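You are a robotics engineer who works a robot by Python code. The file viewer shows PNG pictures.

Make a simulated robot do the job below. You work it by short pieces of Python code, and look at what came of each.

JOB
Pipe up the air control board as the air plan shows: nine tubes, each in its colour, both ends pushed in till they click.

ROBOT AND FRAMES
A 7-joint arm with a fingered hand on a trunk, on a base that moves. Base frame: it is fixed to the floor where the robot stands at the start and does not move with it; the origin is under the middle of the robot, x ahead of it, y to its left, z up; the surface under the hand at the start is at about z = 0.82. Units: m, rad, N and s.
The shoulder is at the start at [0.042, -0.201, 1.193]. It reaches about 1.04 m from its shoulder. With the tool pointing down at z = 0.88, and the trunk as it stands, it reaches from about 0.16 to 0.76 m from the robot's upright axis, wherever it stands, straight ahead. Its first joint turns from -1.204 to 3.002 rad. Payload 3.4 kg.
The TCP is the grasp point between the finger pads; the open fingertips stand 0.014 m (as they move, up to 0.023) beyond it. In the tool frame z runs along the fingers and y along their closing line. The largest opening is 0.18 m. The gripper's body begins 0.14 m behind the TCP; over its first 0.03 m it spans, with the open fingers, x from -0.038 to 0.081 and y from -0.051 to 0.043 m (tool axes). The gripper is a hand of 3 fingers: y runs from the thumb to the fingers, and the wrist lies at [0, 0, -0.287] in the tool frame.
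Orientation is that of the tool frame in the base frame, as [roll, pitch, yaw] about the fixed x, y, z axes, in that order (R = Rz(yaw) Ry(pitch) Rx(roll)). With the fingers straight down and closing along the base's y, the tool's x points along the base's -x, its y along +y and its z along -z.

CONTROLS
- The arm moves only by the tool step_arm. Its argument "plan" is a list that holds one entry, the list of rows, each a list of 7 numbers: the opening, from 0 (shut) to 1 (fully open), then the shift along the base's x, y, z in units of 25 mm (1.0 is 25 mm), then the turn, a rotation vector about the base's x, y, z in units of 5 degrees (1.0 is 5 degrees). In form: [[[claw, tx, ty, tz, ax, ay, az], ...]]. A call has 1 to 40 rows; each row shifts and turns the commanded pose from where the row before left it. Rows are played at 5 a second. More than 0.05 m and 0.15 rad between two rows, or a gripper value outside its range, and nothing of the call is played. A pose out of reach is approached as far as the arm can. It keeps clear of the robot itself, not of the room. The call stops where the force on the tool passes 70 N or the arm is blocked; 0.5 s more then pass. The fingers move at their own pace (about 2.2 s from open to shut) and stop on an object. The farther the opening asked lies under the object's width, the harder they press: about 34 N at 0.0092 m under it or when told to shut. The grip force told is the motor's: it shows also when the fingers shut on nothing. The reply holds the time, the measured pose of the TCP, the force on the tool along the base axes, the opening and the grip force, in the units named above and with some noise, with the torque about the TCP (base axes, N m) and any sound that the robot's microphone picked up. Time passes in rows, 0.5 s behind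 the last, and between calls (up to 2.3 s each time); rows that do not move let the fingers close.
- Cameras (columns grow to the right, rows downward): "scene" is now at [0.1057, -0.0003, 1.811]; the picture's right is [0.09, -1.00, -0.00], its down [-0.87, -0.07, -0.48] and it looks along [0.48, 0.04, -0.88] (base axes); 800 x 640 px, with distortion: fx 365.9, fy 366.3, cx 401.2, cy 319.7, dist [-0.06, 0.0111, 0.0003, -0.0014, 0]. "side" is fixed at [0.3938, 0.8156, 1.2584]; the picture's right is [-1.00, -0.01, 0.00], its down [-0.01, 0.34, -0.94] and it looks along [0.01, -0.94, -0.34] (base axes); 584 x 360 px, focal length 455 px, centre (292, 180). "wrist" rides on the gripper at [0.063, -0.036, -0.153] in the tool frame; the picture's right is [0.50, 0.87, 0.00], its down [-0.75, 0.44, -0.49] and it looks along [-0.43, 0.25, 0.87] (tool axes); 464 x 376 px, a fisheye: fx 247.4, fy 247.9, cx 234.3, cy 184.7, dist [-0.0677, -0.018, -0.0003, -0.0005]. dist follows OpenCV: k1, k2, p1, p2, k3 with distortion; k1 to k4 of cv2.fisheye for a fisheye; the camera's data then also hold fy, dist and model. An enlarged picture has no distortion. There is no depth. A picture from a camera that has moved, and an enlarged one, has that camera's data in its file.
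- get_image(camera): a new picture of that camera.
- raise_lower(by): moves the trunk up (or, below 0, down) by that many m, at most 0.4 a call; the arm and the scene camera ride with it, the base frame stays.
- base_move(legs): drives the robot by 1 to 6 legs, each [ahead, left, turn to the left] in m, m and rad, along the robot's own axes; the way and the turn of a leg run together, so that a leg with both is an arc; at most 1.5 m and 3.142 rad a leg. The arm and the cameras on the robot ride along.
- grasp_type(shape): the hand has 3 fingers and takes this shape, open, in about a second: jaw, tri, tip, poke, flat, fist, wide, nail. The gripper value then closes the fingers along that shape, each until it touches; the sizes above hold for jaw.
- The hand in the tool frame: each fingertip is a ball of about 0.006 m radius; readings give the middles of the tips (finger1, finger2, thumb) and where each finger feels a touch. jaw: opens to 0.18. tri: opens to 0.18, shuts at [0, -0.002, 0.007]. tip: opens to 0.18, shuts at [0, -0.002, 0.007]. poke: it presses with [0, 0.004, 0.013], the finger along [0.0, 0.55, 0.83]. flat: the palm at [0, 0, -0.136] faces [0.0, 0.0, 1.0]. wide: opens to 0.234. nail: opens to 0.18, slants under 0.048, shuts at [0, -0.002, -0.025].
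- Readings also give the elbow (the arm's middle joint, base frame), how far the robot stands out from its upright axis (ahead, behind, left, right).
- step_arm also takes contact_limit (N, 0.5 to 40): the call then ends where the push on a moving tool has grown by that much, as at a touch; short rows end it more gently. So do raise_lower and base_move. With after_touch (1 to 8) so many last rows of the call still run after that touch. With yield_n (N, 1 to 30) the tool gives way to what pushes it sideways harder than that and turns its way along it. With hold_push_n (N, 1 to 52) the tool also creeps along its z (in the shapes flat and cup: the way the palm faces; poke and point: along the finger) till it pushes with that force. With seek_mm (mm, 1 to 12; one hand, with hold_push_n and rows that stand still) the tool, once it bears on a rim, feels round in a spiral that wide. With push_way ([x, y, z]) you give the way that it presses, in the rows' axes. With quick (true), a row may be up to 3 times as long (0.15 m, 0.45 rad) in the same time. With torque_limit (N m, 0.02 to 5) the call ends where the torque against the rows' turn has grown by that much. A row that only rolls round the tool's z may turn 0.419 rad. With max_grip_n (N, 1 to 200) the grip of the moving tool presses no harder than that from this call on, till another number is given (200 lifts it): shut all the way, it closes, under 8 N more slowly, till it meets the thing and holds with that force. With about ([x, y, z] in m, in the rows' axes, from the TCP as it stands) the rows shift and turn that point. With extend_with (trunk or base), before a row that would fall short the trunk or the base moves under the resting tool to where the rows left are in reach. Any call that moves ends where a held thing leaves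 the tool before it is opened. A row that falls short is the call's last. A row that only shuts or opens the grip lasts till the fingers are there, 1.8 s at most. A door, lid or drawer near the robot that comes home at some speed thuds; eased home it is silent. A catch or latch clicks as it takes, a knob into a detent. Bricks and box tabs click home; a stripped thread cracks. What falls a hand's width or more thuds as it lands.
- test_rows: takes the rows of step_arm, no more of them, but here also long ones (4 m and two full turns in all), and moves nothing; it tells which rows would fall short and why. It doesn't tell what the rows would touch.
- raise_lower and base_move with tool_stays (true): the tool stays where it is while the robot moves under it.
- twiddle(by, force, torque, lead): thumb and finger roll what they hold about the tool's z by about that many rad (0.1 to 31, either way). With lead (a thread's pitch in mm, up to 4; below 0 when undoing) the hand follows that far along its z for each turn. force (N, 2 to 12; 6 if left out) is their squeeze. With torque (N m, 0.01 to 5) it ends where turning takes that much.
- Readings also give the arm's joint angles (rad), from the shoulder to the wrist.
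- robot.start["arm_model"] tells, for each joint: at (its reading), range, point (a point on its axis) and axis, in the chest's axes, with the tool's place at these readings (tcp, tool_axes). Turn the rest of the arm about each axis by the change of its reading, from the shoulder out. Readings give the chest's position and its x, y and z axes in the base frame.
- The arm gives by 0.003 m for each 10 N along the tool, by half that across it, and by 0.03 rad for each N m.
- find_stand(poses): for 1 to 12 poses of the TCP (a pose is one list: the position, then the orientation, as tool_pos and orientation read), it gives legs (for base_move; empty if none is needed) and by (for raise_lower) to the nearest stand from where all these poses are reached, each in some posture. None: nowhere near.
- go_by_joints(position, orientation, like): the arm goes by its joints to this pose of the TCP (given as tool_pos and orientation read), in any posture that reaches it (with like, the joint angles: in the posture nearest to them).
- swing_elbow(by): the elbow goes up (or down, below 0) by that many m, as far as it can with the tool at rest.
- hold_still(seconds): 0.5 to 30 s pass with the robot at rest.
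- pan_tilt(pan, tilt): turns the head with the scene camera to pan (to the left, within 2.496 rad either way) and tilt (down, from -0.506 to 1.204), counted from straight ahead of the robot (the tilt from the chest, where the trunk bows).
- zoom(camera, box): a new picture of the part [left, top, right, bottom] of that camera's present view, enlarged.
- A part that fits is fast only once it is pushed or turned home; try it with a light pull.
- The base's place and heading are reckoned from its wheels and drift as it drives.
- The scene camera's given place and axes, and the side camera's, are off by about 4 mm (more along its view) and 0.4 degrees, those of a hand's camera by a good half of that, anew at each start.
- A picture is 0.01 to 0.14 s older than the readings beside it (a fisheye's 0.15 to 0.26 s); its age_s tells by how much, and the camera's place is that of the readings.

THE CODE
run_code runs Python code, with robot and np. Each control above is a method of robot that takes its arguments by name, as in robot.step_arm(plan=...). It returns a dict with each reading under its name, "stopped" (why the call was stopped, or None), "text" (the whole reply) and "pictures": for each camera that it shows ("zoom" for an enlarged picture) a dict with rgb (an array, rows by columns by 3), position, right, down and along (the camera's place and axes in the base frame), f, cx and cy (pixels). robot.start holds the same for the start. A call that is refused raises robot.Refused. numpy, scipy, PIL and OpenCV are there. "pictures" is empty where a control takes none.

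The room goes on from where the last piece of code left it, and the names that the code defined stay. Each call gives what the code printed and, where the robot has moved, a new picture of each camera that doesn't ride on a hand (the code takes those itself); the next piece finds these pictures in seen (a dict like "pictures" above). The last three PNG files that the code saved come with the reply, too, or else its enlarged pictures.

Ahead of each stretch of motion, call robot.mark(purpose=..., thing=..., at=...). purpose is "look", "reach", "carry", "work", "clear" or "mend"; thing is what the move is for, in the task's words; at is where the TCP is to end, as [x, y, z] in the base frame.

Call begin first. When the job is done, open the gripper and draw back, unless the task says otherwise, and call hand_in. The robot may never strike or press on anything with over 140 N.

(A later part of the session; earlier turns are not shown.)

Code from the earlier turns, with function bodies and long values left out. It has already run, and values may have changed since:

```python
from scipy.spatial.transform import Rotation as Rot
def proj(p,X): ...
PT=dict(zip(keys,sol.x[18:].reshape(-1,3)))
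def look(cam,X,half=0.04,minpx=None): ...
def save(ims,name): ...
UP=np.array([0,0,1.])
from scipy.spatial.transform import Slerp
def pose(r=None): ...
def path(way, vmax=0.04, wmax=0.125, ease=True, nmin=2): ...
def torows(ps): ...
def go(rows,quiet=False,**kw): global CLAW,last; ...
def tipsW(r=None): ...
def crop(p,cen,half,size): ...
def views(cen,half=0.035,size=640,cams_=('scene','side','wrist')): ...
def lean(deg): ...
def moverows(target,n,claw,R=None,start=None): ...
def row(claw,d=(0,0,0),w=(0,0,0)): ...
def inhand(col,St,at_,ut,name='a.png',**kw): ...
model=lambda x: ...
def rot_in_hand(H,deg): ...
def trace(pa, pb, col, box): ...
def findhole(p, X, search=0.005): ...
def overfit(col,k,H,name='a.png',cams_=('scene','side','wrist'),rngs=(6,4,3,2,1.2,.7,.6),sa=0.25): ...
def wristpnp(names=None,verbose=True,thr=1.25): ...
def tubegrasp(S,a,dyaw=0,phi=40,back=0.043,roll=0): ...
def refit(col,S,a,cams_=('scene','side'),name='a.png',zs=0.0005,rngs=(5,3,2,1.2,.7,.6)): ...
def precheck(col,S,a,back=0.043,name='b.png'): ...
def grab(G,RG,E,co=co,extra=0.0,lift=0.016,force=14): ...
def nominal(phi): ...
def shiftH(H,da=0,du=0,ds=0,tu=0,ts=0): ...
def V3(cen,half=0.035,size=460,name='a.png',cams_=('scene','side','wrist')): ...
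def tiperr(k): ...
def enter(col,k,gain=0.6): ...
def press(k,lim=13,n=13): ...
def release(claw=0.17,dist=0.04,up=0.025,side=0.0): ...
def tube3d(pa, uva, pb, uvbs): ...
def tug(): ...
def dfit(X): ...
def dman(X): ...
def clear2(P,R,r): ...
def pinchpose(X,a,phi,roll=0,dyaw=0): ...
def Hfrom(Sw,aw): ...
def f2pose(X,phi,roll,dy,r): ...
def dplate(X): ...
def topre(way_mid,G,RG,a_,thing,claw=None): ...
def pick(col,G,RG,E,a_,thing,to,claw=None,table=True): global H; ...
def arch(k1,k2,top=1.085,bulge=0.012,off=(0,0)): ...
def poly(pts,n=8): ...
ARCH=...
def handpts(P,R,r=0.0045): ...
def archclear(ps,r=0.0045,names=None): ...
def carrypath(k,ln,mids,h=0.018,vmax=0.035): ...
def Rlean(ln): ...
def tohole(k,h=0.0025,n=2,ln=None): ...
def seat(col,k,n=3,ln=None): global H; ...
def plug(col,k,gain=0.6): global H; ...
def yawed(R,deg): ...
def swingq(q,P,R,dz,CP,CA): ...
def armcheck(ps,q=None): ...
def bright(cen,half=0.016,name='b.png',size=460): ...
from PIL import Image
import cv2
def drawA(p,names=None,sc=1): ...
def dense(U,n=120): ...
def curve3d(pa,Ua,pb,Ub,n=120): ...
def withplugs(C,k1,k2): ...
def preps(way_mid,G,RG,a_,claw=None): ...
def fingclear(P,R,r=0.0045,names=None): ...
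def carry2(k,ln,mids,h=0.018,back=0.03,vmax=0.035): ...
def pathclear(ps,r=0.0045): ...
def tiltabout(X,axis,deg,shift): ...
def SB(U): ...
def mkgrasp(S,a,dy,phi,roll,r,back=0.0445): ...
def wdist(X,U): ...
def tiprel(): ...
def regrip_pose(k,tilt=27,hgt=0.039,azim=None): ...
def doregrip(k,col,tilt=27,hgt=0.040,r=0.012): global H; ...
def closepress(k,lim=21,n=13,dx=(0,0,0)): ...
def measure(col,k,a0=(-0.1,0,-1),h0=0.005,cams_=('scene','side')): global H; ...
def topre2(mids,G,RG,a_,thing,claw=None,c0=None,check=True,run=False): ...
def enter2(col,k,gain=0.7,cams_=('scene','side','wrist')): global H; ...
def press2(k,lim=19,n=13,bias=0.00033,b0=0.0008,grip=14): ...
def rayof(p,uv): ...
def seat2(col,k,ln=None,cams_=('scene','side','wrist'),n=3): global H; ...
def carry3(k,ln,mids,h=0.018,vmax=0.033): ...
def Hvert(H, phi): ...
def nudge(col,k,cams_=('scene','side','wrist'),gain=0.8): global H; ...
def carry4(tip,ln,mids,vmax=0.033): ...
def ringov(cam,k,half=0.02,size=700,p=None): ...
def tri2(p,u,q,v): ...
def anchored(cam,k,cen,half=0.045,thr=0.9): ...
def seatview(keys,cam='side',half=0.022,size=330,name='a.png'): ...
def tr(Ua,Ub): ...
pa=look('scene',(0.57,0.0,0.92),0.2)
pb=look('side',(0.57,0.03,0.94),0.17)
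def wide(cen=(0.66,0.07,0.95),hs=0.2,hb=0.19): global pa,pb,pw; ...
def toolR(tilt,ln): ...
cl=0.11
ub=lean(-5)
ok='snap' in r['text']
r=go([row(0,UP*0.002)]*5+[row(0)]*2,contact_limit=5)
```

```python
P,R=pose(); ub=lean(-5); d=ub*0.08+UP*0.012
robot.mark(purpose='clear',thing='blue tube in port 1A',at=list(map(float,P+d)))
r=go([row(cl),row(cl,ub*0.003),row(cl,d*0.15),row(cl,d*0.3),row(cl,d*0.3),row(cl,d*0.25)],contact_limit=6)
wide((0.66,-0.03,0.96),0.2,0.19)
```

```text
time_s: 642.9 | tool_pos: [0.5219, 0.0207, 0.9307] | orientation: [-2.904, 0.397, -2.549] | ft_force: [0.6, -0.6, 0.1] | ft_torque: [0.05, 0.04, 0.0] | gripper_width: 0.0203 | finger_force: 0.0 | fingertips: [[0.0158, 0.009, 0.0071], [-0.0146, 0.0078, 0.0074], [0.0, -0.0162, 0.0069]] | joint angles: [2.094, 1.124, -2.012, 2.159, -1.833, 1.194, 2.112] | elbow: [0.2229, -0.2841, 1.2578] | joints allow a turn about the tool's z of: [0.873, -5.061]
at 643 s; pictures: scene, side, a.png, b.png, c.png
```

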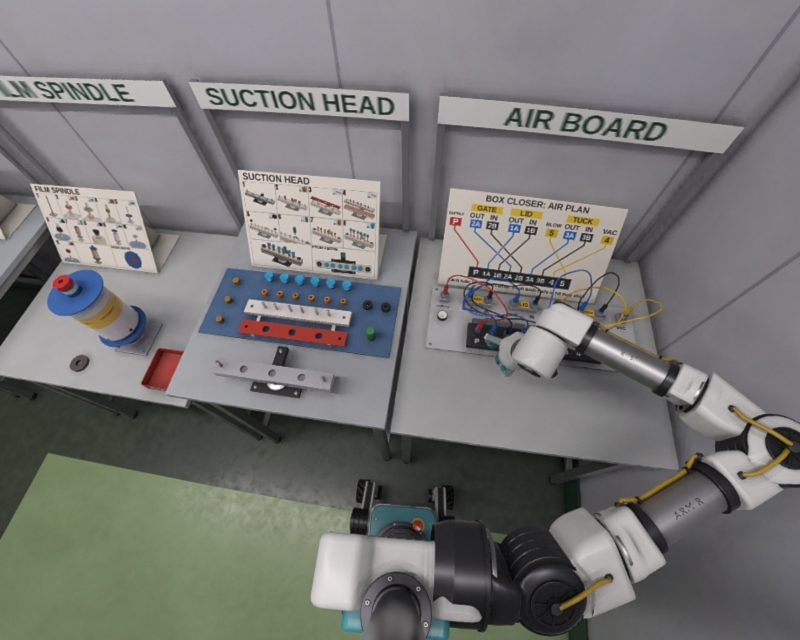

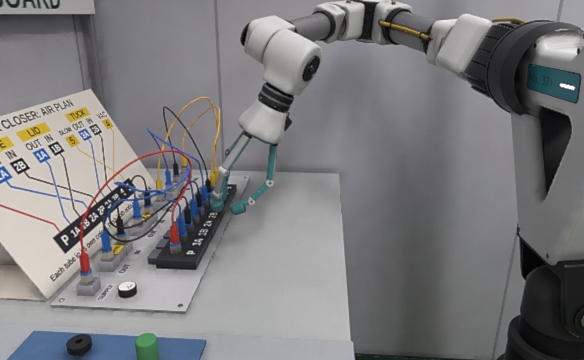

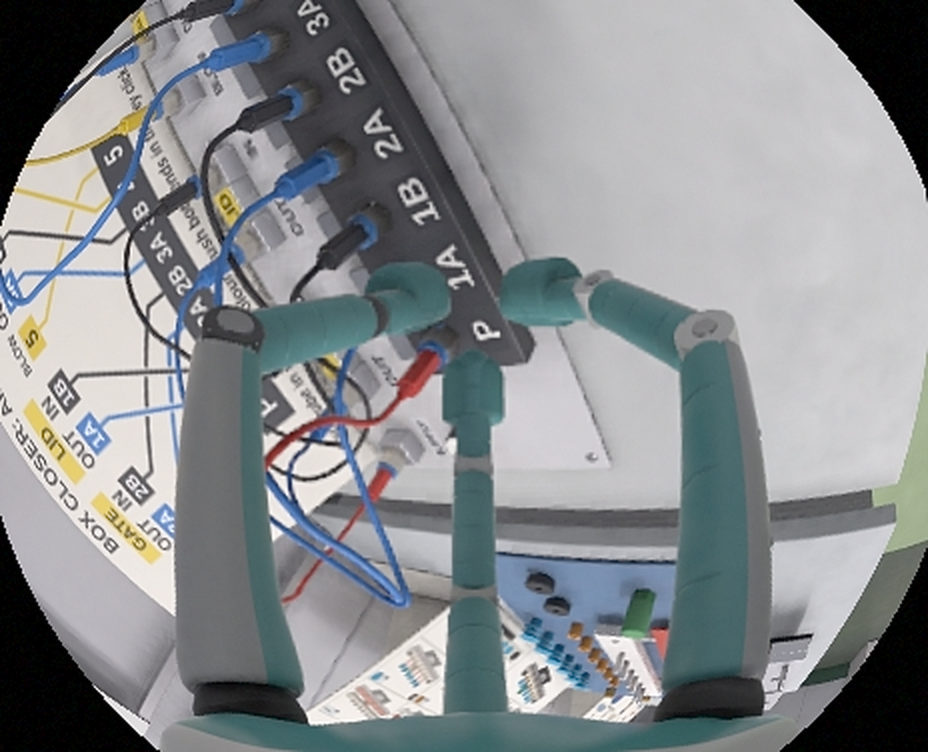

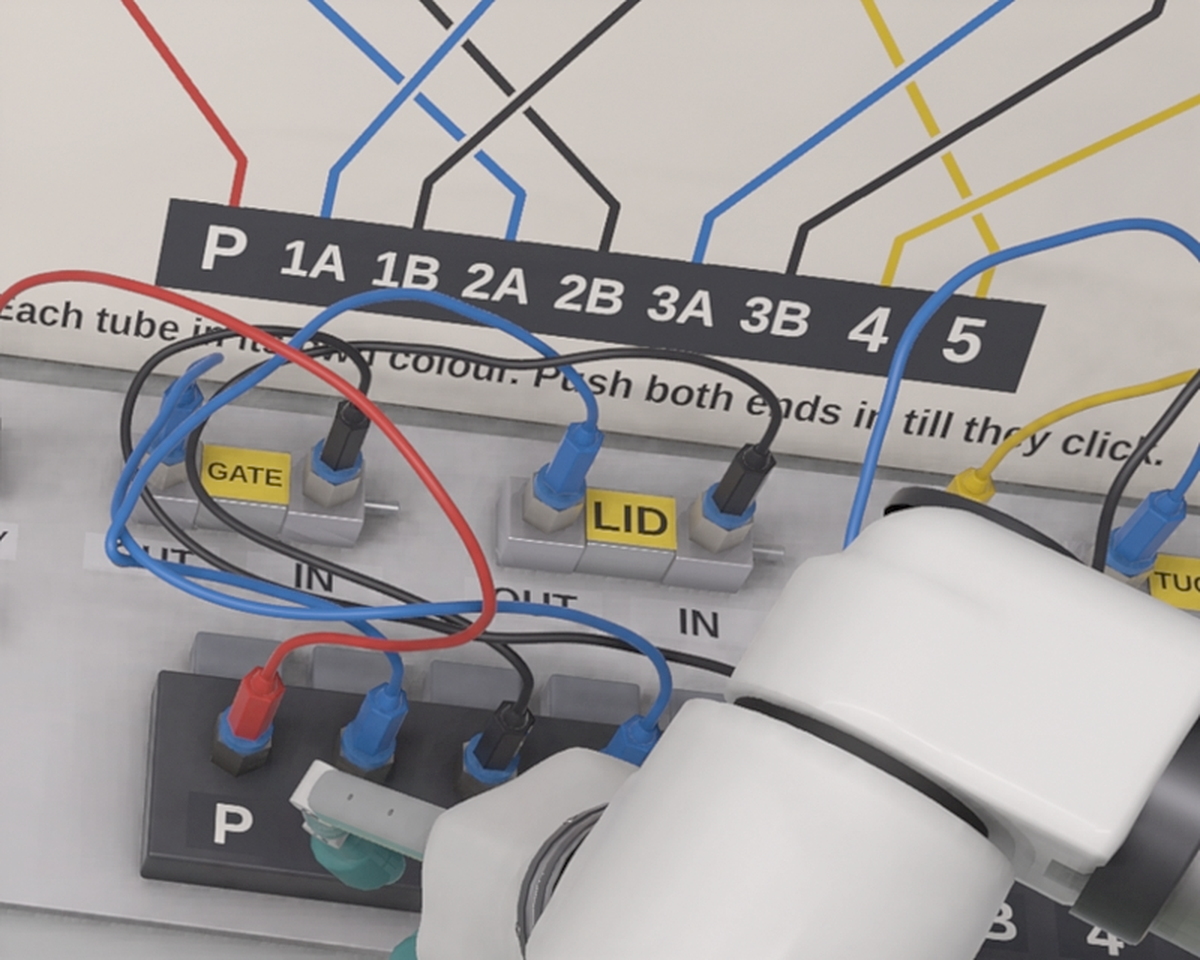

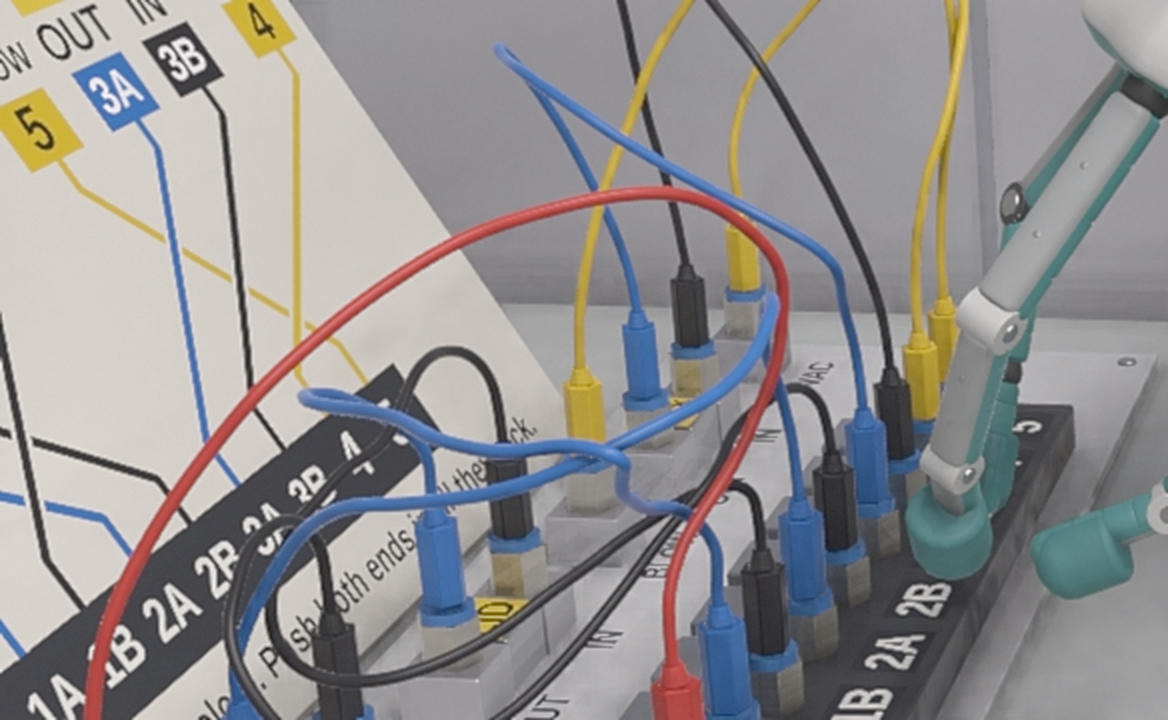

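```python
def archov(p,sc):
    im=np.ascontiguousarray((255*(p['rgb']/255.)**0.7).astype(np.uint8)); im=cv2.resize(im,None,fx=sc,fy=sc,interpolation=cv2.INTER_CUBIC)
    for nm,A in ARCH.items():
        for X in A:
            u=np.ravel(proj(p,X))[:2]*sc; cv2.circle(im,(int(u[0]),int(u[1])),2,(0,255,0),-1)
    return im
Image.fromarray(archov(pa,1.5)).save('a.png'); Image.fromarray(archov(pb,2)).save('b.png')
print(ARCH['a'][::3].round(3).tolist())
RL=toolR(20,3); PL=PT['LO']+UP*0.046+np.array([-0.001,-0.002,0])-RL@np.array([0,0,0.007])
P,R=pose(); Rm=Slerp([0,1],Rot.from_matrix([R,RL])); B=PL+lean(3)*0.024
way=[(P,R,cl),(np.array([0.515,-0.005,1.0]),Rm(0.3).as_matrix(),cl),(np.array([0.59,-0.04,1.065]),Rm(0.7).as_matrix(),cl),(B+UP*0.125+lean(3)*0.015,RL,cl),(B+UP*0.07,RL,cl)]
ps=path(way,vmax=0.038,wmax=0.13); archclear(ps,r=0.016); armcheck(ps)
for i,p in enumerate(ps): print(i,p[0].round(3),fingclear(p[0],p[1],0.016))
armcheck([(B,RL),(PL,RL)])
```

```text
[[0.598, -0.146, 0.899], [0.598, -0.14, 0.927], [0.595, -0.115, 0.959], [0.602, -0.104, 0.974], [0.614, -0.101, 0.982], [0.627, -0.101, 0.99], [0.646, -0.104, 0.998], [0.665, -0.108, 1.009], [0.684, -0.116, 1.019], [0.711, -0.147, 1.028], [0.728, -0.188, 1.022], [0.736, -0.226, 0.998], [0.73, -0.245, 0.972], [0.723, -0.257, 0.946], [0.714, -0.259, 0.921], [0.707, -0.254, 0.897], [0.599, -0.143, 0.896], [0.707, -0.248, 0.896]]
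12 {('a', 'fing'): (0.028, 11), ('g', 'fing'): (0.039, 11)}
{} q [ 2.04  0.88 -1.96  1.41 -1.52  1.25  1.68] q6max 1.4 elbow [ 0.295 -0.228  1.279]
0 [0.522 0.021 0.931] {}
1 [0.518 0.015 0.947] {}
2 [0.515 0.005 0.976] {}
3 [ 0.515 -0.007  1.004] {}
4 [ 0.532 -0.021  1.033] {}
5 [ 0.563 -0.033  1.057] {}
6 [ 0.594 -0.041  1.065] {}
7 [ 0.632 -0.044  1.061] {}
8 [ 0.668 -0.046  1.051] {}
9 [ 0.685 -0.047  1.033] {}
10 [ 0.692 -0.048  1.006] {}
11 [ 0.693 -0.048  0.99 ] {'a': [53, 78, 28, 96, 115]}
{} q [ 1.93  0.83 -2.    1.32 -1.54  1.12  1.66] q6max 1.13 elbow [ 0.315 -0.216  1.252]
at 643 s; pictures: a.png, b.png
```

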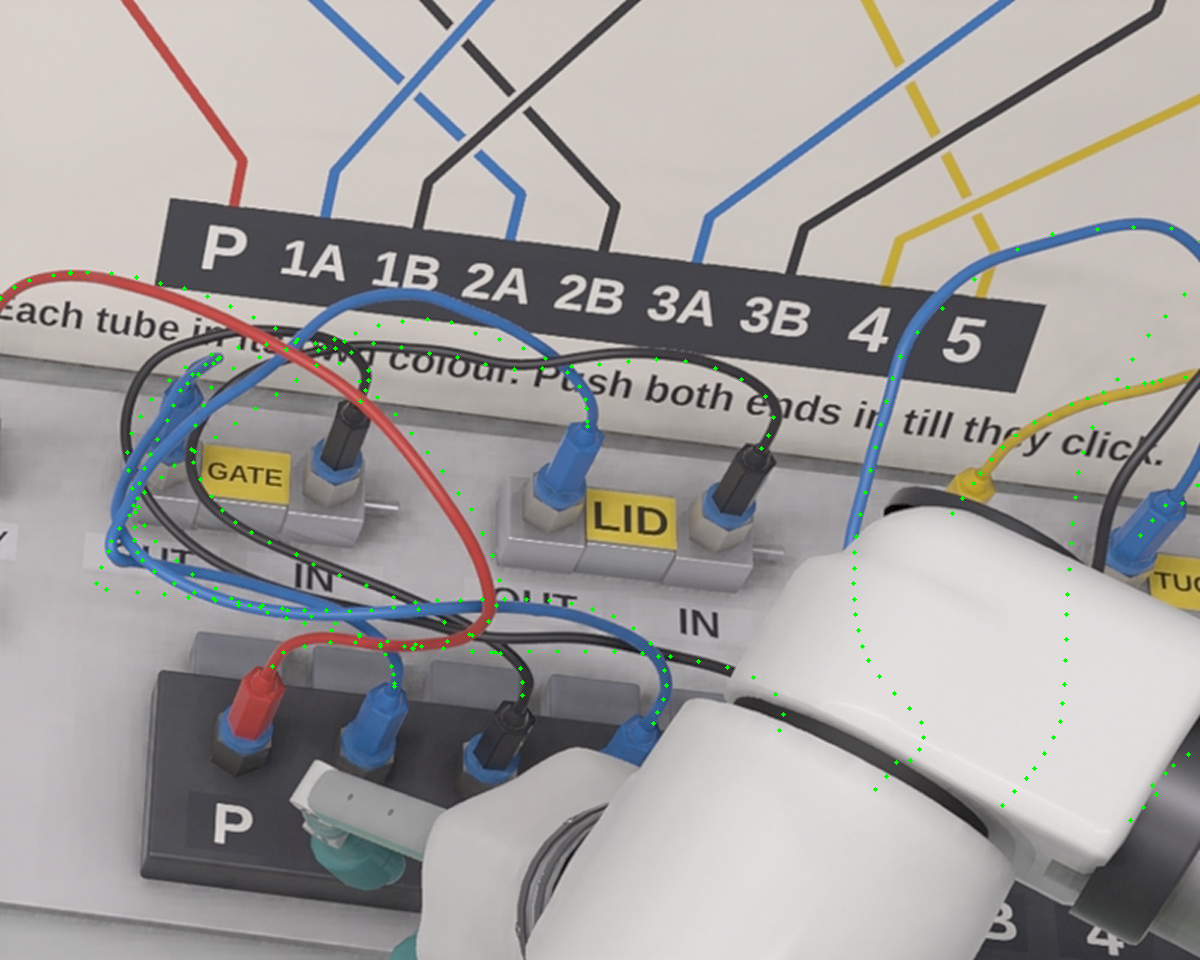

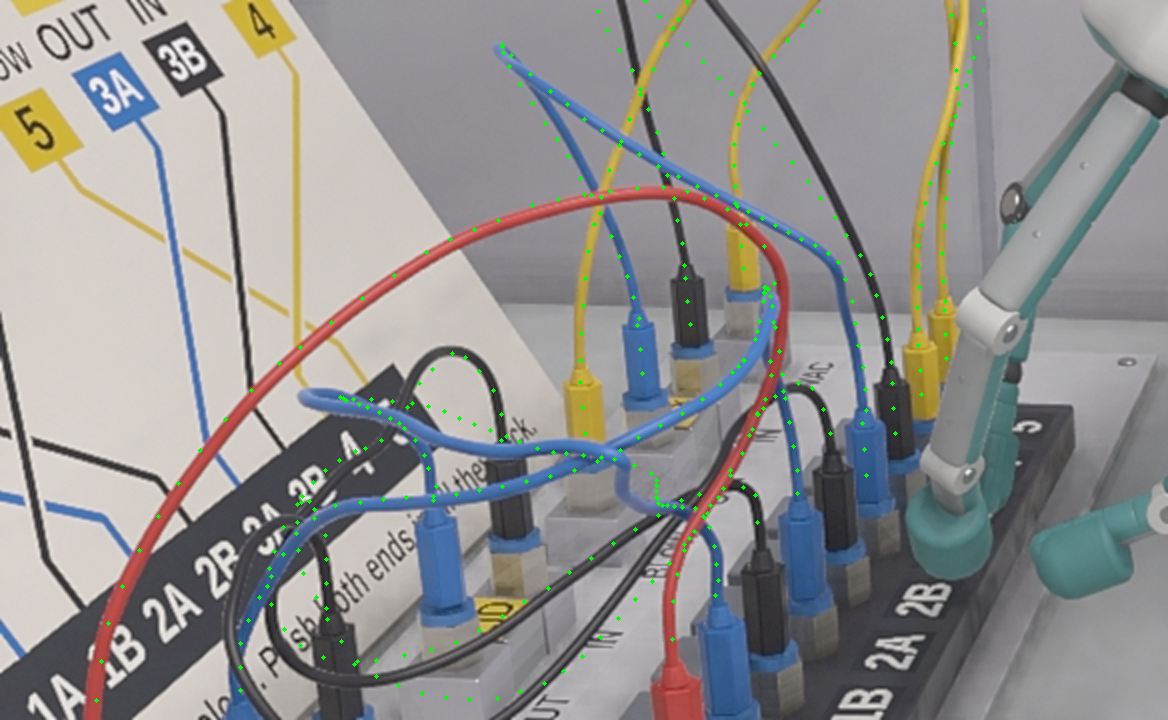

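```python
RL=toolR(20,6); PL=PT['LO']+UP*0.047+np.array([-0.001,-0.002,0])-RL@np.array([0,0,0.007])
P,R=pose(); Rm=Slerp([0,1],Rot.from_matrix([R,RL])); B=PL+lean(6)*0.023
way=[(P,R,cl),(np.array([0.515,-0.005,1.0]),Rm(0.3).as_matrix(),cl),(np.array([0.59,-0.035,1.065]),Rm(0.7).as_matrix(),cl),(B+UP*0.125+lean(6)*0.012,RL,cl),(B+UP*0.06,RL,cl),(B+UP*0.004,RL,cl)]
ps=path(way,vmax=0.036,wmax=0.13); archclear(ps,r=0.016)
robot.mark(purpose='mend',thing='blue plug standing proud in LID OUT',at=list(map(float,PL)))
r=go(torows(ps)+[row(cl)]*2)
print(B,((tipsW().mean(0)-PT['LO'])*1000).round(1))
wide((0.68,-0.04,0.95),0.15,0.15)
```

```text
14 {('e', 'fing'): (-0.001, 13), ('a', 'fing'): (0.009, 12), ('d', 'fing'): (-0.004, 13), ('f', 'fing'): (0.015, 13), ('g', 'fing'): (0.005, 13), ('r', 'body'): (0.039, 13)}
time_s: 645.9 | tool_pos: [0.6962, -0.0471, 0.9273] | orientation: [-2.962, 0.297, -2.763] | ft_force: [-0.6, 0.4, 0.6] | mean force: [0.23, 0.19, -0.23] | ft_torque: [-0.01, 0.04, -0.01] | gripper_width: 0.0203 | finger_force: 0.1 | fingertips: [[0.0158, 0.009, 0.0071], [-0.0136, 0.0078, 0.0071], [0.0, -0.0162, 0.0069]] | joint angles: [1.951, 0.866, -1.983, 1.435, -1.593, 1.166, 1.798] | elbow: [0.3065, -0.2246, 1.2617] | joints allow a turn about the tool's z of: [1.222, -4.712]
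[ 0.694 -0.047  0.921] [-22.2   1.7  52.6]
at 646 s; pictures: scene, side, a.png, b.png, c.png
```

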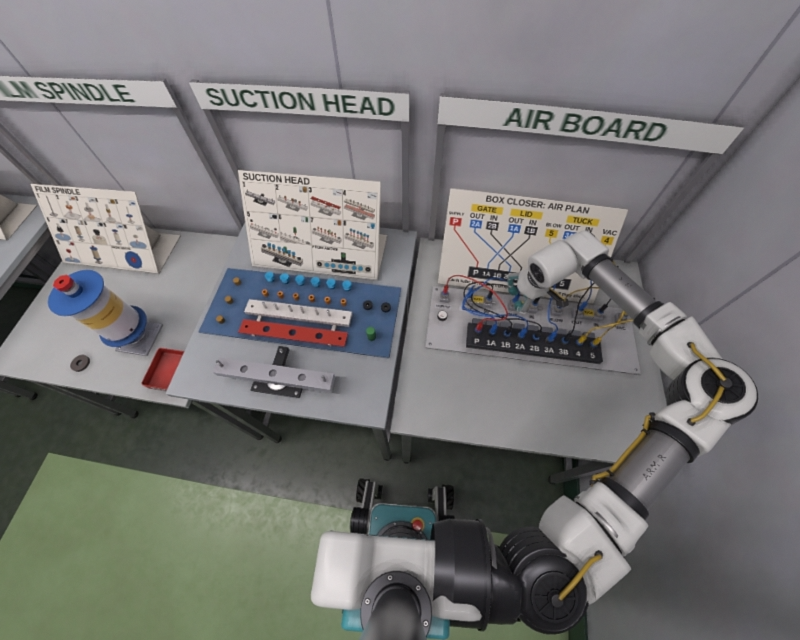

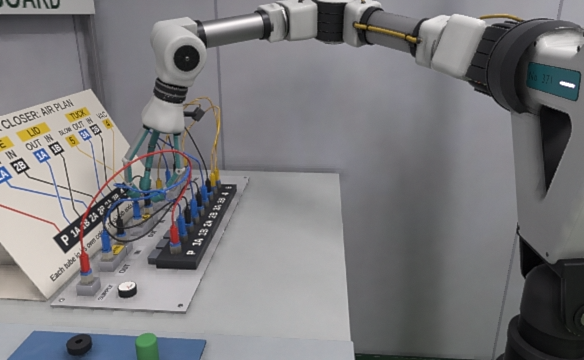

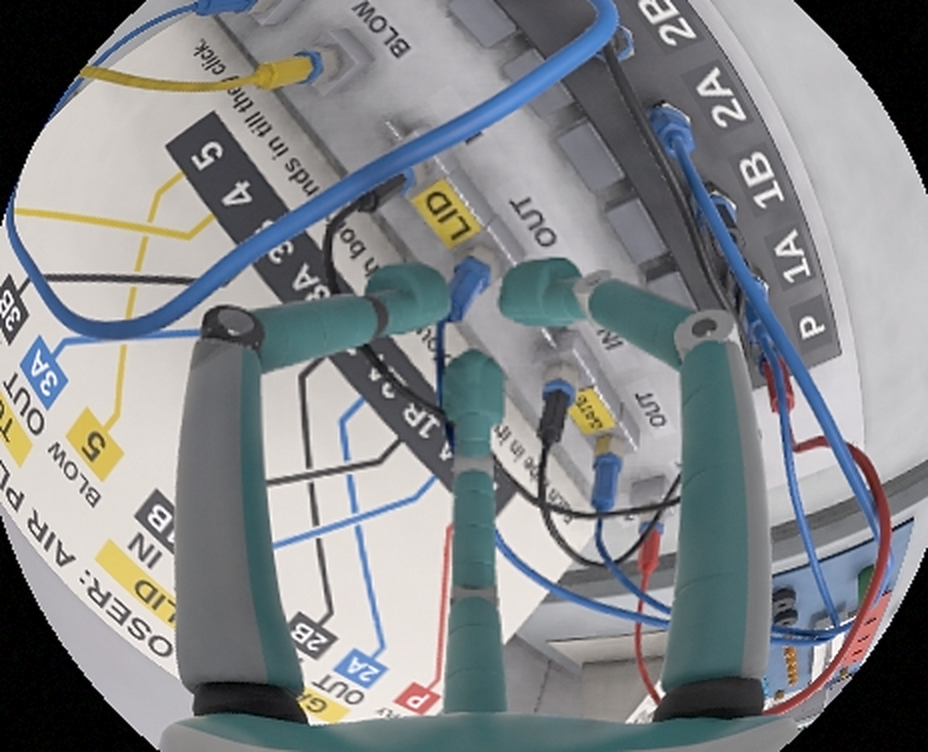

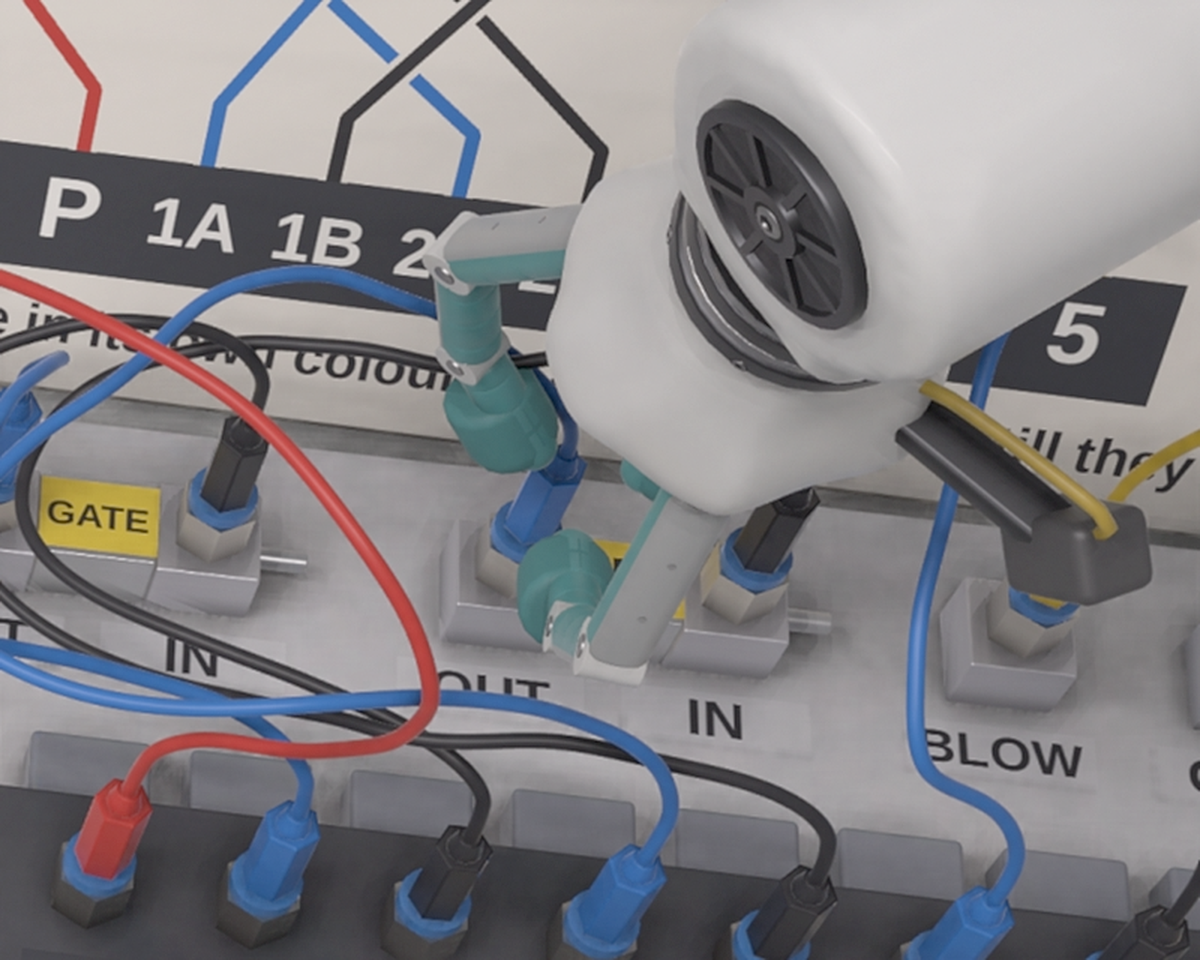

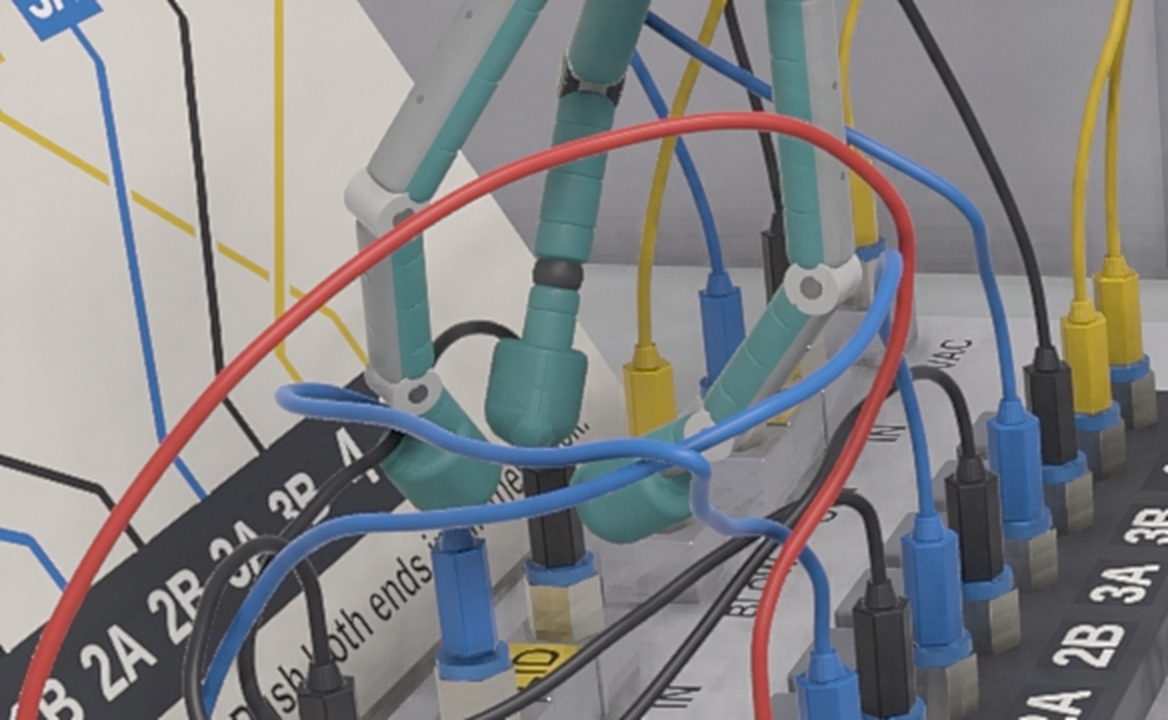

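```python
T=tipsW().mean(0); tgt=PT['LO']+np.array([-0.001,-0.002,0.0455]); d=tgt-T; print(d)
r=go([row(cl,np.array([d[0]*0.3,d[1]*0.7,d[2]*0.7])),row(cl,np.array([d[0]*0.45,d[1]*0.3,d[2]*0.3])),row(cl,np.array([d[0]*0.25,0,0])),row(cl),row(cl)],contact_limit=4)
v=views(PT['LO']+UP*0.035,0.04,560); save([(255*(p['rgb']/255.)**0.6).astype(np.uint8) for p in v],'b.png')
S,a=measure('B','LO',a0=(0,0,-1),h0=0.0015,cams_=('scene','side','wrist'))
```

```text
[ 0.021 -0.004 -0.007]
time_s: 647.5 | tool_pos: [0.7163, -0.0499, 0.9183] | orientation: [-2.962, 0.297, -2.763] | ft_force: [-0.2, 0.1, -0.2] | mean force: [-0.86, 0.0, 0.56] | ft_torque: [0.02, -0.03, 0.03] | gripper_width: 0.0207 | finger_force: 0.1 | fingertips: [[0.0158, 0.009, 0.0071], [-0.013, 0.0081, 0.0071], [0.0, -0.0162, 0.0069]] | joint angles: [1.915, 0.827, -1.972, 1.344, -1.578, 1.148, 1.749] | elbow: [0.3208, -0.2089, 1.2541] | joints allow a turn about the tool's z of: [1.222, -4.712]
scene hole shift mm [-0.2  2.1] score 0.29
side hole shift mm [0.5 2. ] score -0.07
wrist hole shift mm [3.4 2.7] score 0.49
tip-hole mm [  1.1  -1.9 -12.2] axis [ 0.01  -0.039 -0.999] fit 0.19 [19, 29, 14] [ 0.001 -0.001  0.    -0.016 -0.036  0.373]
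S-hole [ 1.  -1.4  0.8] tips-hole [[-18.2, 1.7, 37.7], [7.6, 11.1, 46.2], [3.7, -16.2, 46.8]]
[[-37.2, 18.9, -1.6], [-45.9, -5.2, 11.7], [-45.4, -5.9, -15.8]] [-42.833   2.6    -1.9  ]
at 647 s; pictures: scene, side, b.png, a.png
```

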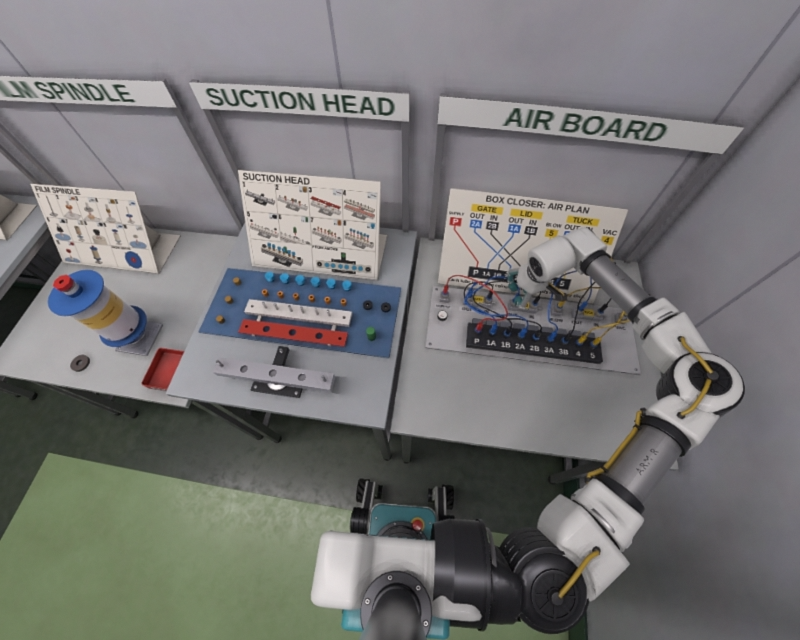

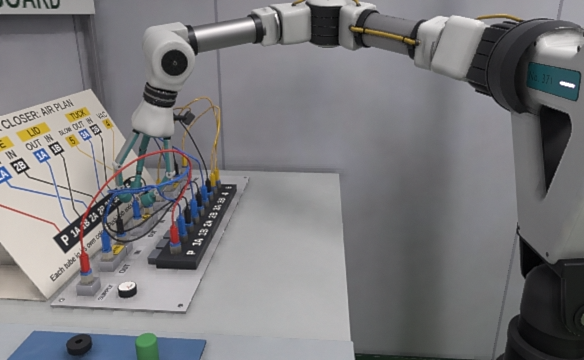

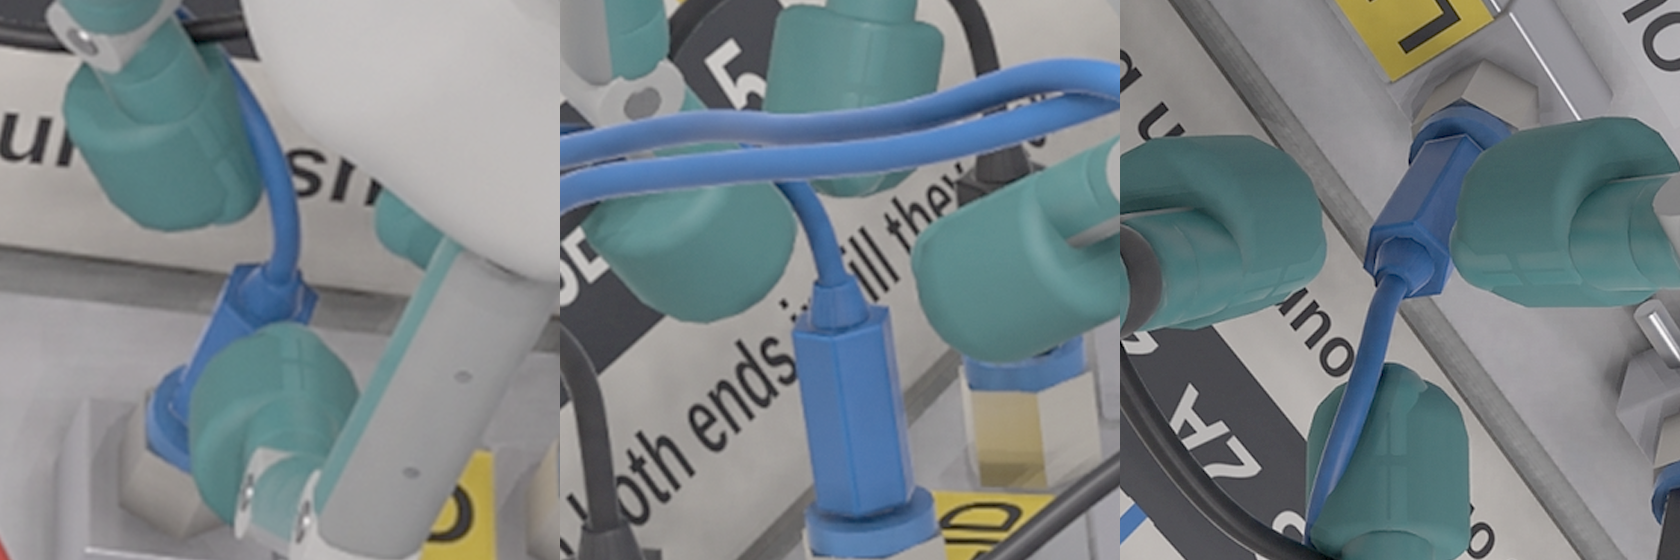

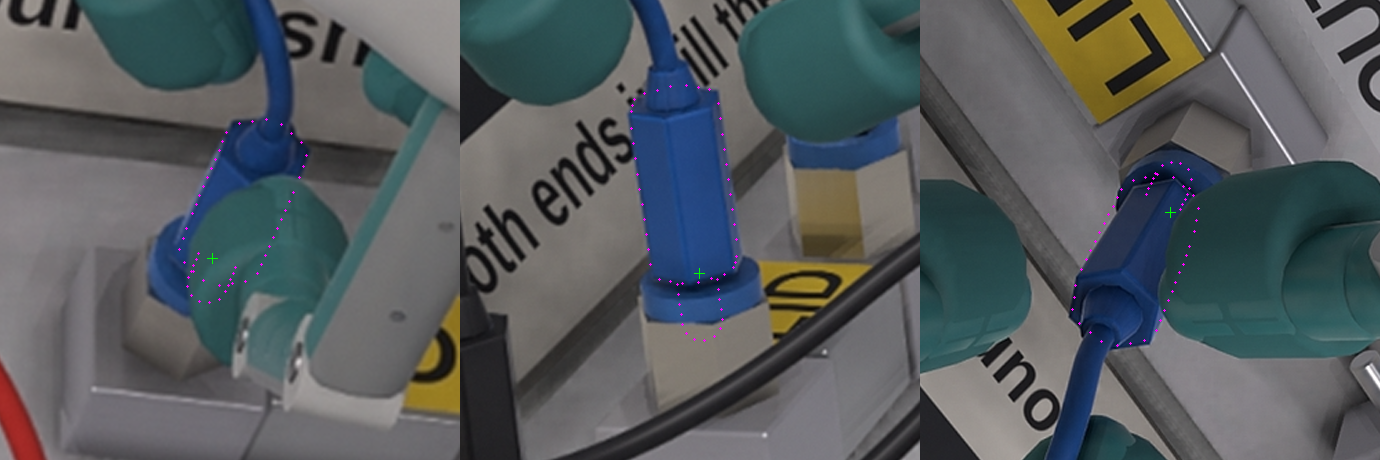

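```python
r=go([row(0,np.array([0.0012,0,0.0008])),row(0),row(0)],max_grip_n=12,quiet=True); print(r['tool_pos'],r['ft_force'],r['fingertips'],'snap' in r['text'])
ub=lean(6)
r=go([row(0,-UP*0.002+ub*0.0005)]+[row(0,-UP*0.002+ub*0.0002)]*9,contact_limit=20,max_grip_n=14)
ok='snap' in r['text']; print('snap',ok)
bright(PT['LO']+UP*0.018,half=0.03)
```

```text
[0.7165, -0.0494, 0.9206] [-0.1, 0.5, 2.7] [[0.0053, 0.0036, 0.0095], [-0.0074, 0.0054, 0.0087], [0.0009, -0.0056, 0.0091]] False
time_s: 651.3 | tool_pos: [0.7152, -0.0474, 0.9129] | orientation: [-2.959, 0.313, -2.763] | ft_force: [-1.0, 2.2, 20.4] | ft_torque: [-0.01, -0.06, 0.0] | gripper_width: 0.0 | finger_force: 13.9 | fingertips: [[0.0046, 0.0039, 0.0078], [-0.0029, 0.0039, 0.008], [0.0, -0.0054, 0.0084]] | joint angles: [1.895, 0.831, -1.969, 1.349, -1.59, 1.122, 1.758] | elbow: [0.3164, -0.2144, 1.2474] | joints allow a turn about the tool's z of: [1.222, -4.712]
snap False
at 651 s; pictures: scene, side, b.png
```

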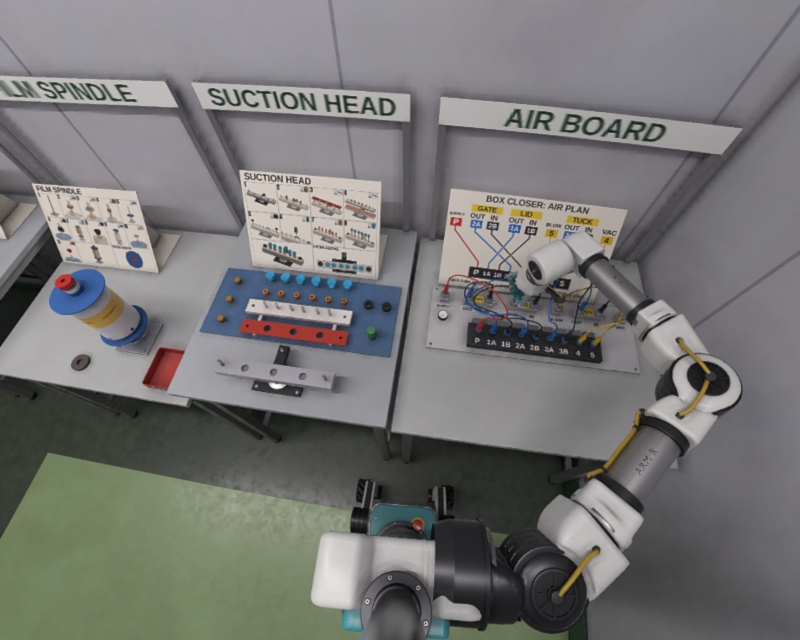

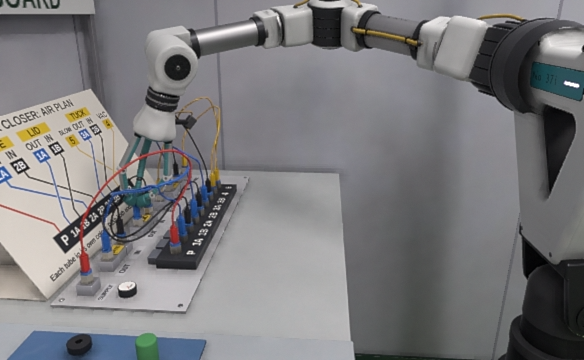

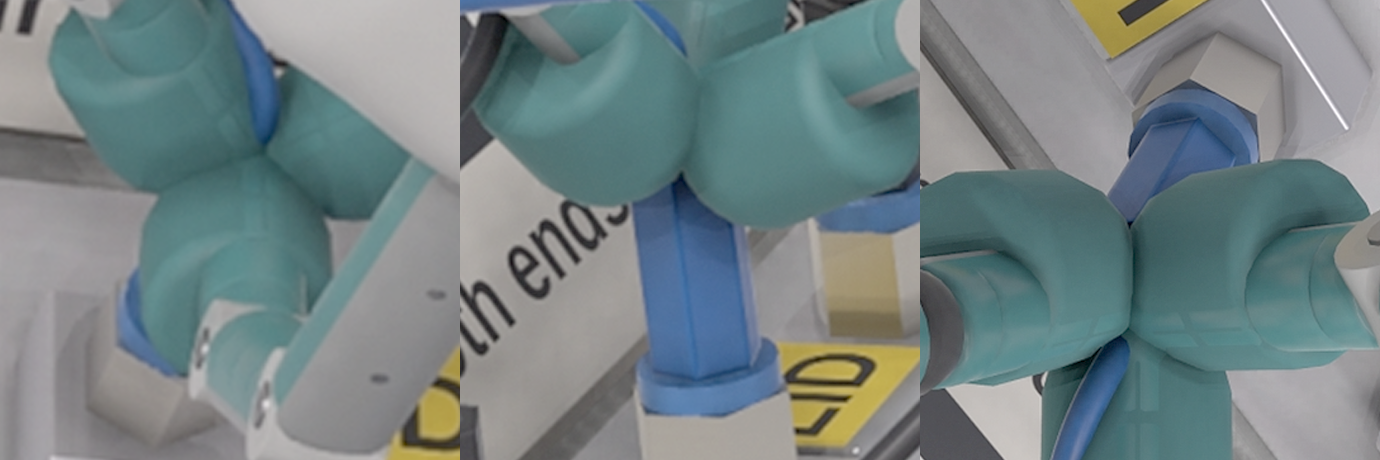

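```python
r=go([row(0,UP*0.003)]*5+[row(0,UP*0.0015)]*2+[row(0)],contact_limit=4)
print('pop' in r['text'])
bright(PT['LO']+UP*0.018,half=0.03)
```

```text
time_s: 653.1 | tool_pos: [0.7154, -0.0493, 0.9181] | orientation: [-2.965, 0.297, -2.765] | ft_force: [0.4, 1.8, 0.8] | ft_torque: [0.04, -0.02, 0.05] | gripper_width: 0.0 | finger_force: 14.1 | fingertips: [[0.0046, 0.0039, 0.0078], [-0.0029, 0.0039, 0.008], [0.0, -0.0054, 0.0084]] | joint angles: [1.909, 0.834, -1.963, 1.351, -1.583, 1.15, 1.751] | elbow: [0.3177, -0.2148, 1.2502] | joints allow a turn about the tool's z of: [1.222, -4.712]
False
at 653 s; pictures: scene, side, b.png
```

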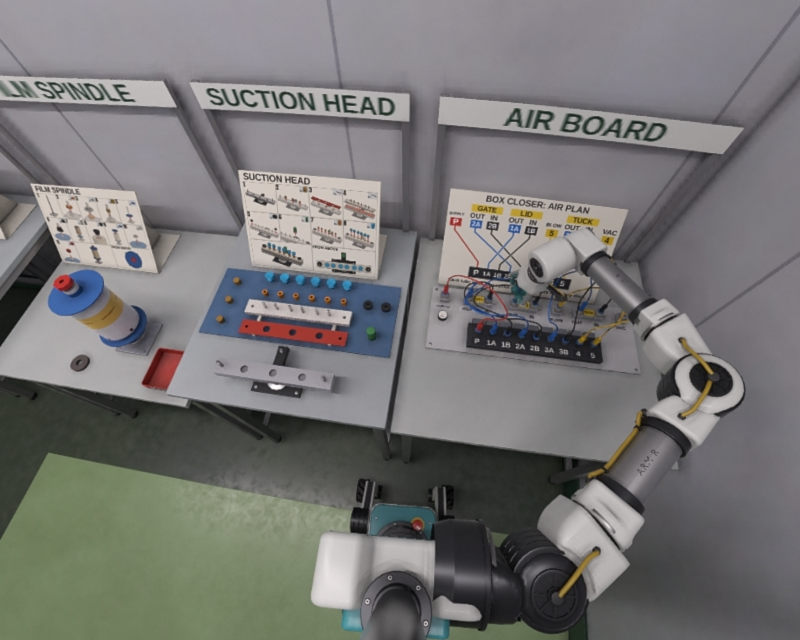

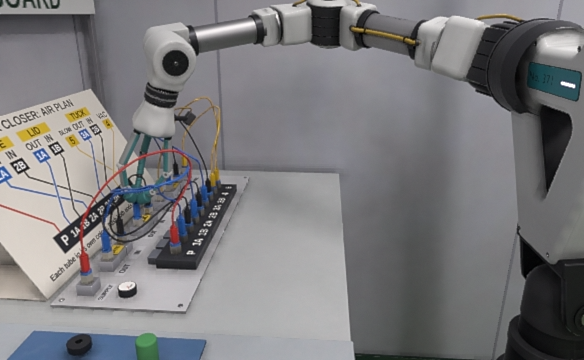

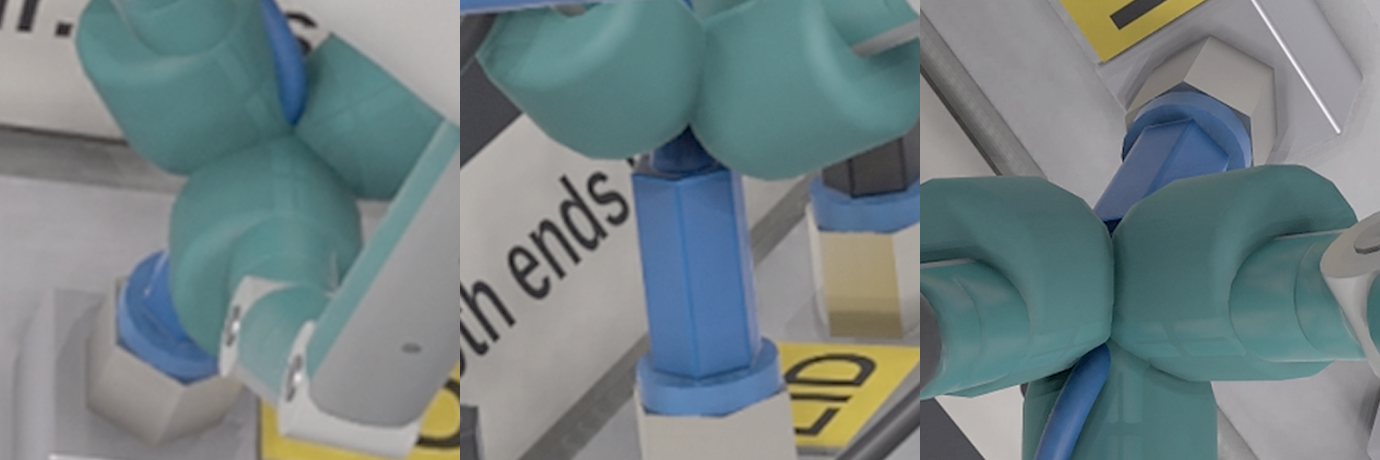

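```python
r=go([row(0,UP*0.002)]*3+[row(0)],contact_limit=4)
print('pop' in r['text'])
bright(PT['LO']+UP*0.018,half=0.03)
```

```text
time_s: 654.5 | tool_pos: [0.7141, -0.051, 0.9196] | orientation: [-2.962, 0.297, -2.764] | ft_force: [-0.5, 1.1, -3.1] | ft_torque: [0.04, 0.06, -0.02] | gripper_width: 0.0 | finger_force: 14.5 | fingertips: [[0.0046, 0.0039, 0.0078], [-0.0029, 0.0039, 0.008], [0.0, -0.0054, 0.0084]] | joint angles: [1.913, 0.836, -1.96, 1.354, -1.585, 1.155, 1.751] | elbow: [0.3159, -0.2143, 1.2527] | joints allow a turn about the tool's z of: [1.222, -4.712] | stopped in row 4: the force on the tool changed by as much as was asked; the commanded pose now lies on the row's line, as far along as the tool got
False
at 655 s; pictures: scene, side, b.png
```

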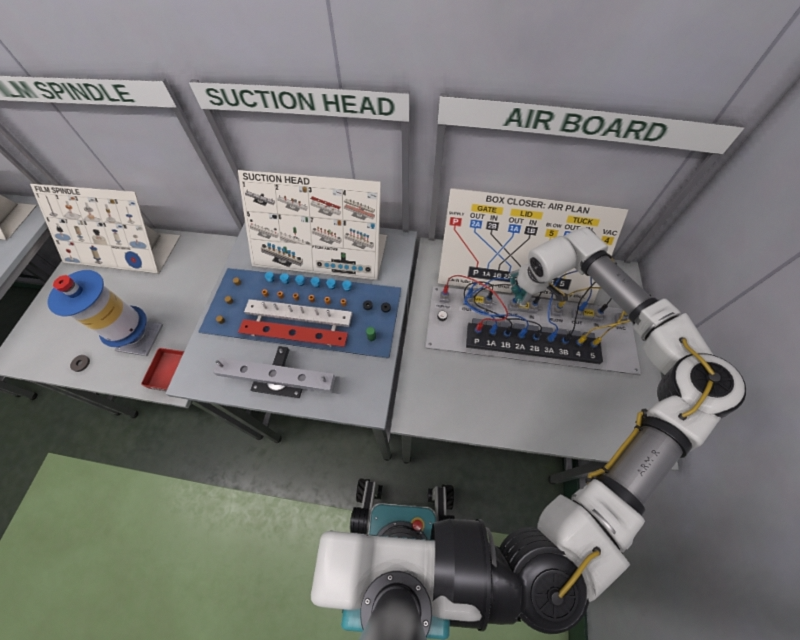

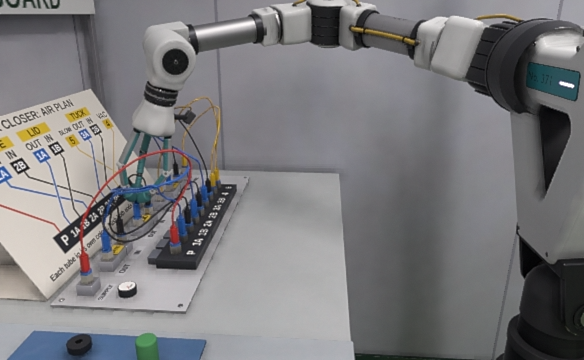

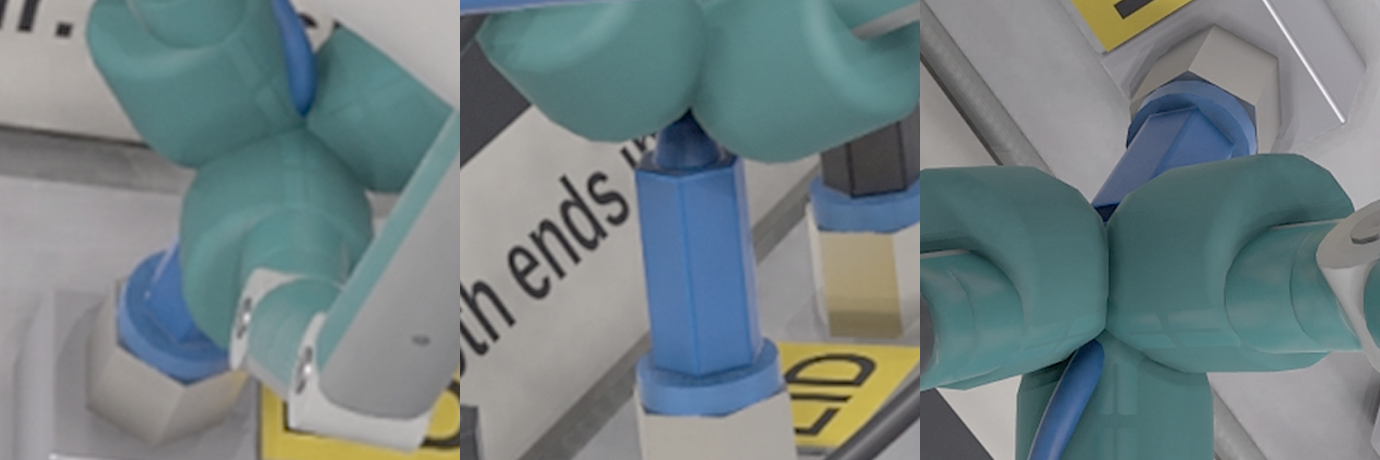

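```python
def seatzoom(keys,cam='side',half=0.012,size=340,name='a.png',n=4):
    ims=[]
    for k in keys:
        acc=0
        for i in range(n):
            p=crop(look(cam,PT[k],0.02),PT[k],half,size); acc=acc+p['rgb'].astype(float)
        im=np.ascontiguousarray((255*(acc/n/255.)**0.65).astype(np.uint8)); cv2.putText(im,k,(4,22),cv2.FONT_HERSHEY_SIMPLEX,0.8,(255,0,255),2); ims.append(im)
    while len(ims)%4: ims.append(ims[0]*0)
    Image.fromarray(np.vstack([np.hstack(ims[i:i+4]) for i in range(0,len(ims),4)])).save(name)
seatzoom(['LO','GO','2A','1A','3A','P','SUP','1B'],n=2)
```

```text
at 655 s; pictures: a.png
```

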